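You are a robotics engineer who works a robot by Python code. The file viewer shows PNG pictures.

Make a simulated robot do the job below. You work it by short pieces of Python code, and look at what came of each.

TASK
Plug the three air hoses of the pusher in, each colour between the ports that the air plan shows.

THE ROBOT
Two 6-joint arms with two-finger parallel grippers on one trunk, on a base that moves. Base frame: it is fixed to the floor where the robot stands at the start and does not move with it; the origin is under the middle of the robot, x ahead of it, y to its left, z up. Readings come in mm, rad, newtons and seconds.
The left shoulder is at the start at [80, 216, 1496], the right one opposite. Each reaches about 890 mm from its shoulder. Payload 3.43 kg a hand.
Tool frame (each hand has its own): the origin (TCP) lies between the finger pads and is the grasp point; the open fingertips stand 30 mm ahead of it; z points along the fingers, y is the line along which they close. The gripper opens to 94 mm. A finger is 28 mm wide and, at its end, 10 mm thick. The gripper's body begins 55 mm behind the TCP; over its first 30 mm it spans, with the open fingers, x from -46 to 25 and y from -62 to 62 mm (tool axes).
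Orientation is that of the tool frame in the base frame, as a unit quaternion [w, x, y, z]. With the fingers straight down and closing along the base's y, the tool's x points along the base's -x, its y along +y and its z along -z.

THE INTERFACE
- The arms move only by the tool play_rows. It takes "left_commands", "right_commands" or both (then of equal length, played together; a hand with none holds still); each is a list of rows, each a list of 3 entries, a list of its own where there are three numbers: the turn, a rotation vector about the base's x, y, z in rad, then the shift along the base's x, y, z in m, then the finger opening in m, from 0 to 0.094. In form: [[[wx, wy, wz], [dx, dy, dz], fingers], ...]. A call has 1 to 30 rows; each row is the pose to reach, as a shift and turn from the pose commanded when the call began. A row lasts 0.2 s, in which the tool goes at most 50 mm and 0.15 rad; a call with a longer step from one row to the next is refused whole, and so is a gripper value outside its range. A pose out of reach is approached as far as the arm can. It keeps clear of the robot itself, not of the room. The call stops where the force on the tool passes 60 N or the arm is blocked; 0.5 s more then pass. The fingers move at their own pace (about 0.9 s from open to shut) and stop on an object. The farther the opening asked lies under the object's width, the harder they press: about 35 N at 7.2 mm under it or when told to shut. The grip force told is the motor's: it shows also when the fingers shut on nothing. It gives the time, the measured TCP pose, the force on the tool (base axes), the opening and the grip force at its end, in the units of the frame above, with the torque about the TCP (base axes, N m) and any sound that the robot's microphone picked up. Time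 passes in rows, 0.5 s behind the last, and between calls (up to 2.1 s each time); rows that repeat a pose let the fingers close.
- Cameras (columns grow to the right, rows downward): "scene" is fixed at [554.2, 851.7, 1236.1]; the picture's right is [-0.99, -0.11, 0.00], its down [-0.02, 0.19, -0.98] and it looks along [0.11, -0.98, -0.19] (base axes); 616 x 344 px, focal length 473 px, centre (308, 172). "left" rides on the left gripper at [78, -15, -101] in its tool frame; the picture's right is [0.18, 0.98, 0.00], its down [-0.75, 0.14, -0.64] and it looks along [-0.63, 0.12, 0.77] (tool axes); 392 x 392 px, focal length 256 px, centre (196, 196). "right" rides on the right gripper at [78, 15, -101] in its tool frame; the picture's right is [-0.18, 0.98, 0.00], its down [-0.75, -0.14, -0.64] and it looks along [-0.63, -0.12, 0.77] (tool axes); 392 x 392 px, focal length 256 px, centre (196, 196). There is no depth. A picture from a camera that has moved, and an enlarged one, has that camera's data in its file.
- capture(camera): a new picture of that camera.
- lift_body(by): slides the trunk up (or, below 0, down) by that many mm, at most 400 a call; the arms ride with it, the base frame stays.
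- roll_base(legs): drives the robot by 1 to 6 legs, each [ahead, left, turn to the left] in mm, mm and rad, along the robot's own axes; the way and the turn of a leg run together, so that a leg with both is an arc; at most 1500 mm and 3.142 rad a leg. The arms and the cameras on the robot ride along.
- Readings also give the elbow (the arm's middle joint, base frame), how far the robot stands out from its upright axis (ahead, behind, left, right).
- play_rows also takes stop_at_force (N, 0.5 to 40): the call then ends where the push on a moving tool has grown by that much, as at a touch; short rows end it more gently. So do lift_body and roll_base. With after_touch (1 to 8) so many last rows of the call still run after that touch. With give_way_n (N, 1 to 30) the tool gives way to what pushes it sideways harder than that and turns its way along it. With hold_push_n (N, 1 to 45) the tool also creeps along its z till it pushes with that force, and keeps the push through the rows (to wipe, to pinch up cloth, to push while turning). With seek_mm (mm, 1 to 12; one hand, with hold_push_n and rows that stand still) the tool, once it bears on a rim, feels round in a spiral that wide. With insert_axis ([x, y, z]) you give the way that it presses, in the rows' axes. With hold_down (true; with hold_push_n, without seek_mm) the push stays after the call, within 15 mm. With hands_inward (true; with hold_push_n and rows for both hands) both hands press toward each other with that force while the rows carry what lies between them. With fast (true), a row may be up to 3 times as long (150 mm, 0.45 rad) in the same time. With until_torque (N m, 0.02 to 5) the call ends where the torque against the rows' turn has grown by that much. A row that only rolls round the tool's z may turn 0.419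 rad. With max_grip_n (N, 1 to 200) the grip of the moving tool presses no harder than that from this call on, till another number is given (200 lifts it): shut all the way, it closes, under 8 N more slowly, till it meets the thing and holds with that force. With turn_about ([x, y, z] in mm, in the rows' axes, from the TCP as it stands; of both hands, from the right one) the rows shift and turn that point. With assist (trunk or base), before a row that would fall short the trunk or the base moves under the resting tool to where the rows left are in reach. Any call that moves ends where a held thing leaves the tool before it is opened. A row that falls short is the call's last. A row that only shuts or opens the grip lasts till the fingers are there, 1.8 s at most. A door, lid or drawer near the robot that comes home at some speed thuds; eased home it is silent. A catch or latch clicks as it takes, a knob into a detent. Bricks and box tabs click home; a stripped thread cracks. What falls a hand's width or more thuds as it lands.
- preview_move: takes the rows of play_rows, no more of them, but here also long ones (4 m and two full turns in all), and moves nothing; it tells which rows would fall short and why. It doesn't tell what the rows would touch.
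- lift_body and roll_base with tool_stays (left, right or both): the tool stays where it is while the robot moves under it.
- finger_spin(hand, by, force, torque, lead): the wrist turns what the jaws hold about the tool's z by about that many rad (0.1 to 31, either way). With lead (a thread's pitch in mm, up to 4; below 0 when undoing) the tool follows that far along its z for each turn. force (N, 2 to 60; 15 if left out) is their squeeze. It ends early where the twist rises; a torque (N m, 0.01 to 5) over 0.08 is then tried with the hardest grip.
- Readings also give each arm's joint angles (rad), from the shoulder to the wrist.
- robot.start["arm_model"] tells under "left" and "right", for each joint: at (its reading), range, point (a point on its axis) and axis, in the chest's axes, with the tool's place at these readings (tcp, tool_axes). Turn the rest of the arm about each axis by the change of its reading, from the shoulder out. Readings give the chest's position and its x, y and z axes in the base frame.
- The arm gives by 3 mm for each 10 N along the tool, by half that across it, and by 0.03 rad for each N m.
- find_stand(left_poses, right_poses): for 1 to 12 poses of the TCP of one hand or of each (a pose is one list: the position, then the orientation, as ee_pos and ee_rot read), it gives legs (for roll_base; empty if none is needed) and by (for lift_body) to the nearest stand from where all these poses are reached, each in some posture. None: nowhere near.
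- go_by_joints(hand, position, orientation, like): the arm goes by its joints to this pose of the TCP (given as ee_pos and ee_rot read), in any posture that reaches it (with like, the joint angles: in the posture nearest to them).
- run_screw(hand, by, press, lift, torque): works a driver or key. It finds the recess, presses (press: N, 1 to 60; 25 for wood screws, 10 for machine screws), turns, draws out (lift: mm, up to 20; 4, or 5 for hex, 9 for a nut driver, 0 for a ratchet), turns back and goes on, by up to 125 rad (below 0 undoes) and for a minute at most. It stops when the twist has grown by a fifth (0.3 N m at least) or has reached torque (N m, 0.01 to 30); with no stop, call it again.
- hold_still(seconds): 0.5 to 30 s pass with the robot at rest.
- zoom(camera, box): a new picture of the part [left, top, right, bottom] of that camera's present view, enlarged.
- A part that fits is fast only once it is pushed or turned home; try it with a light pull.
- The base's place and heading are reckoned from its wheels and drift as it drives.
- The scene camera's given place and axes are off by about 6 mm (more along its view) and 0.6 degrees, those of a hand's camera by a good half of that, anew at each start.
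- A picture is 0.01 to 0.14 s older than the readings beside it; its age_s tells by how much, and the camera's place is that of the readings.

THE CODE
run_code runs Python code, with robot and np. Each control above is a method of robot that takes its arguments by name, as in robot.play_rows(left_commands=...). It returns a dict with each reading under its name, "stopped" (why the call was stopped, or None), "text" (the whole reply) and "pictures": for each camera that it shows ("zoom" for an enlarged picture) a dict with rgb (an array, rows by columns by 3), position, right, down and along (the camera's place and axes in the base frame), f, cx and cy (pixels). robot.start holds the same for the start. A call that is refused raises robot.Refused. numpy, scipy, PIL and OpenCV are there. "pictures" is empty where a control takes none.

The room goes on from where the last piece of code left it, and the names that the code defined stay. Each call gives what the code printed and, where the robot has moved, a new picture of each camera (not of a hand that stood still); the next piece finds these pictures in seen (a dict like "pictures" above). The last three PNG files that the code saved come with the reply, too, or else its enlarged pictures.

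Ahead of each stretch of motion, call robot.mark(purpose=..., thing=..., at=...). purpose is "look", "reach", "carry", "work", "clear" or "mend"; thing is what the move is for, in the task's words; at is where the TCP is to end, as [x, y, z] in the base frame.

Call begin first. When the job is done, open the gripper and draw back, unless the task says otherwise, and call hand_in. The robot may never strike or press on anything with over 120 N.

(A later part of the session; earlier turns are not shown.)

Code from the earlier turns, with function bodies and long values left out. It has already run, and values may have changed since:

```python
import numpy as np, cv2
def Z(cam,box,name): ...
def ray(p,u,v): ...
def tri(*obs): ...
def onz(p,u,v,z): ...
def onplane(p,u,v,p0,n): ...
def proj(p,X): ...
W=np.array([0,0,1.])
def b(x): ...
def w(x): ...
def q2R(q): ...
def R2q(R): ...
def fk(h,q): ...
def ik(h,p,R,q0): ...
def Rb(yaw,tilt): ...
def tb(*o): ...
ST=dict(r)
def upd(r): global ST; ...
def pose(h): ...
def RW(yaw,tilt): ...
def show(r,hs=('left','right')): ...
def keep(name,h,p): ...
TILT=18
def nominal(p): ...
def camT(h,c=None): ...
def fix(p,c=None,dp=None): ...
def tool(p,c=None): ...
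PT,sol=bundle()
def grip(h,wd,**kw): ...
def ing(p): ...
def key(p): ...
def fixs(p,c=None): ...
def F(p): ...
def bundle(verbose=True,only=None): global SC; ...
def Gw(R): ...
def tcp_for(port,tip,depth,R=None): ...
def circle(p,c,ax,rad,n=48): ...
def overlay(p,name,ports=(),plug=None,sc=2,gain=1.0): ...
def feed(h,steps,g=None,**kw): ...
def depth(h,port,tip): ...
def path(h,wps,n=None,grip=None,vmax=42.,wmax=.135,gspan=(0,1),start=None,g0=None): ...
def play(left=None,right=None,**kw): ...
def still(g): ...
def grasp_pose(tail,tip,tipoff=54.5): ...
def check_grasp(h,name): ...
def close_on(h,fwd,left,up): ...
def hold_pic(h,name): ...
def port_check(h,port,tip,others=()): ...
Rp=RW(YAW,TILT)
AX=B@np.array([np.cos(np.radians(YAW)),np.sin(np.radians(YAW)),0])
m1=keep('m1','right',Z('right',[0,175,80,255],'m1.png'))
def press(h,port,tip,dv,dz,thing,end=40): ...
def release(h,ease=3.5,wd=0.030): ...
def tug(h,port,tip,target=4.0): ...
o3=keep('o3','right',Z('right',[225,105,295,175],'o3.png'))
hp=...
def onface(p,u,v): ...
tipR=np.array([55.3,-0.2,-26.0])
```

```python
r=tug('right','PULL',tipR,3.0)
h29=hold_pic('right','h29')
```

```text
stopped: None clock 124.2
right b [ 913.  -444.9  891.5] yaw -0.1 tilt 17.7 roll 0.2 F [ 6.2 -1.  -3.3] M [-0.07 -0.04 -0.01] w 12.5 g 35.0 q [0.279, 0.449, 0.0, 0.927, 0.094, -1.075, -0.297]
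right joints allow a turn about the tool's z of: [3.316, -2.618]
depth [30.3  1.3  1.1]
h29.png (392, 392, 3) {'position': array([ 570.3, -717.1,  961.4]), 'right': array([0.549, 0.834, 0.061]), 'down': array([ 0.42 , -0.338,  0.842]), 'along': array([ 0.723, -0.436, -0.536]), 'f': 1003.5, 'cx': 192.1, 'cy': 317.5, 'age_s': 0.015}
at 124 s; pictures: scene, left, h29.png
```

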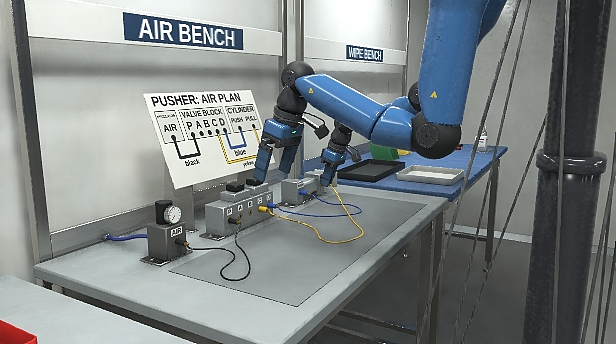

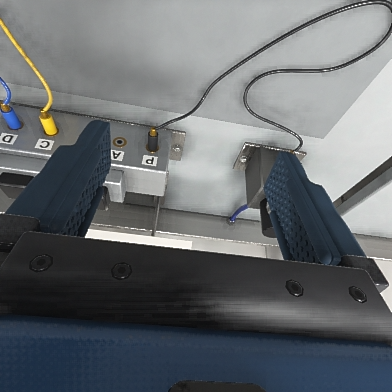

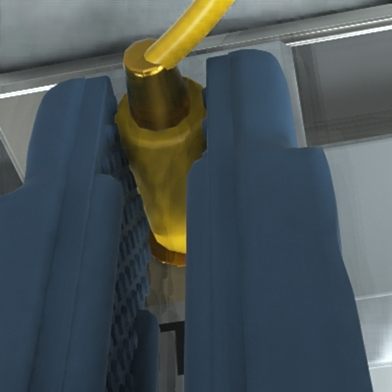

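```python
robot.mark(purpose='clear',thing='yellow hose at port PULL',at=w([760,-400,1040]).tolist())
r=release('right',2.5)
h30=hold_pic('right','h30')
r=play(right=path('right',[(w([888,-445,930]),Rp),(w([760,-400,1040]),RW(0,TILT))],vmax=[22,36],grip=.094,gspan=(.4,1)))
q1=Z('scene',[140,190,280,268],'q1.png')
q2=Z('scene',[250,160,370,227],'q2.png')
```

```text
stopped: None clock 125.3
right b [ 913.  -445.3  891.4] yaw -0.1 tilt 17.7 roll 0.2 F [ 0.2 -0.  -0.6] M [ 0.02 -0.02  0.01] w 29.4 g 0.1 q [0.279, 0.452, 0.0, 0.92, 0.094, -1.073, -0.297]
right joints allow a turn about the tool's z of: [3.316, -2.618]
  meas-cmd [ 1.  -0.1  0.8] [ 0.03  0.12 -0.26]
h30.png (392, 392, 3) {'position': array([ 570.8, -717.3,  963.4]), 'right': array([0.55 , 0.833, 0.059]), 'down': array([ 0.421, -0.337,  0.842]), 'along': array([ 0.721, -0.438, -0.536]), 'f': 1003.5, 'cx': 192.1, 'cy': 317.5, 'age_s': 0.03}
stopped: None clock 127.5
right b [ 761.4 -401.3 1040.4] yaw 0.2 tilt 17.9 roll -0.2 F [-0.  -0.2  0.3] M [-0.03  0.03 -0.01] w 94.0 g 0.1 q [0.264, -0.007, 0.0, 2.019, 0.075, -1.707, -0.23]
right joints allow a turn about the tool's z of: [3.142, -2.793]
  meas-cmd [ 1.4 -1.3  0.4] [-0.21  0.11  0.25]
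q1.png (344, 616, 3) {'position': array([ 554.2,  851.7, 1236.1]), 'right': array([-0.994, -0.11 ,  0.   ]), 'down': array([-0.021,  0.187, -0.982]), 'along': array([ 0.108, -0.976, -0.188]), 'f': 2079.3, 'cx': 739.2, 'cy': -78.8, 'age_s': 0.028}
q2.png (344, 616, 3) {'position': array([ 554.2,  851.7, 1236.1]), 'right': array([-0.994, -0.11 ,  0.   ]), 'down': array([-0.021,  0.187, -0.982]), 'along': array([ 0.108, -0.976, -0.188]), 'f': 2425.8, 'cx': 297.7, 'cy': 61.6, 'age_s': 0.028}
at 127 s; pictures: scene, right, h30.png, q1.png, q2.png
```

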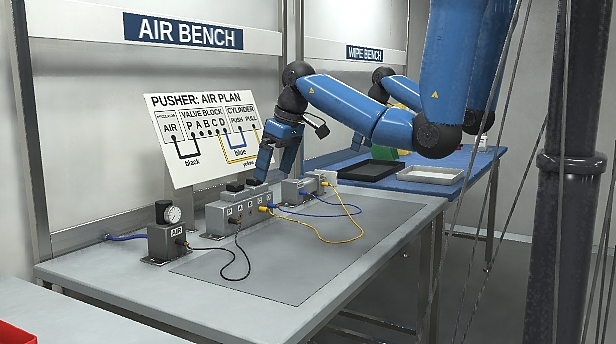

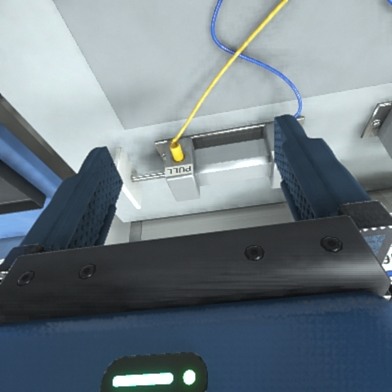

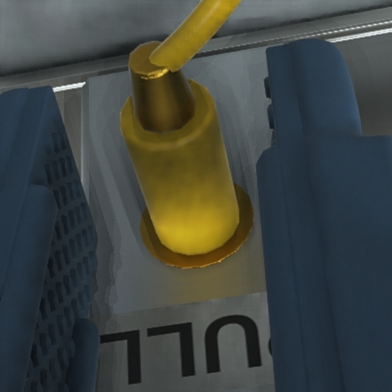

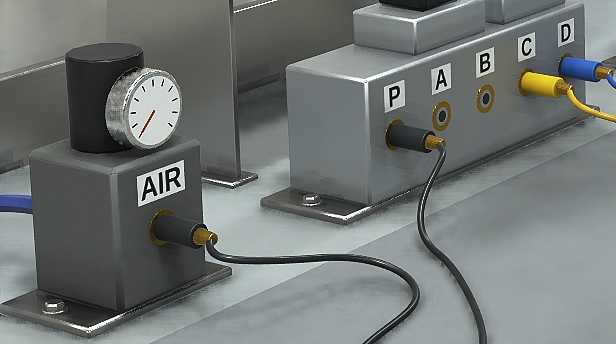

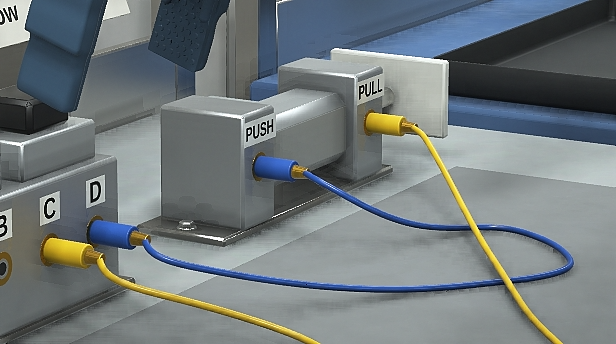

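Request:
hand_in()

```text
Handed in.
```

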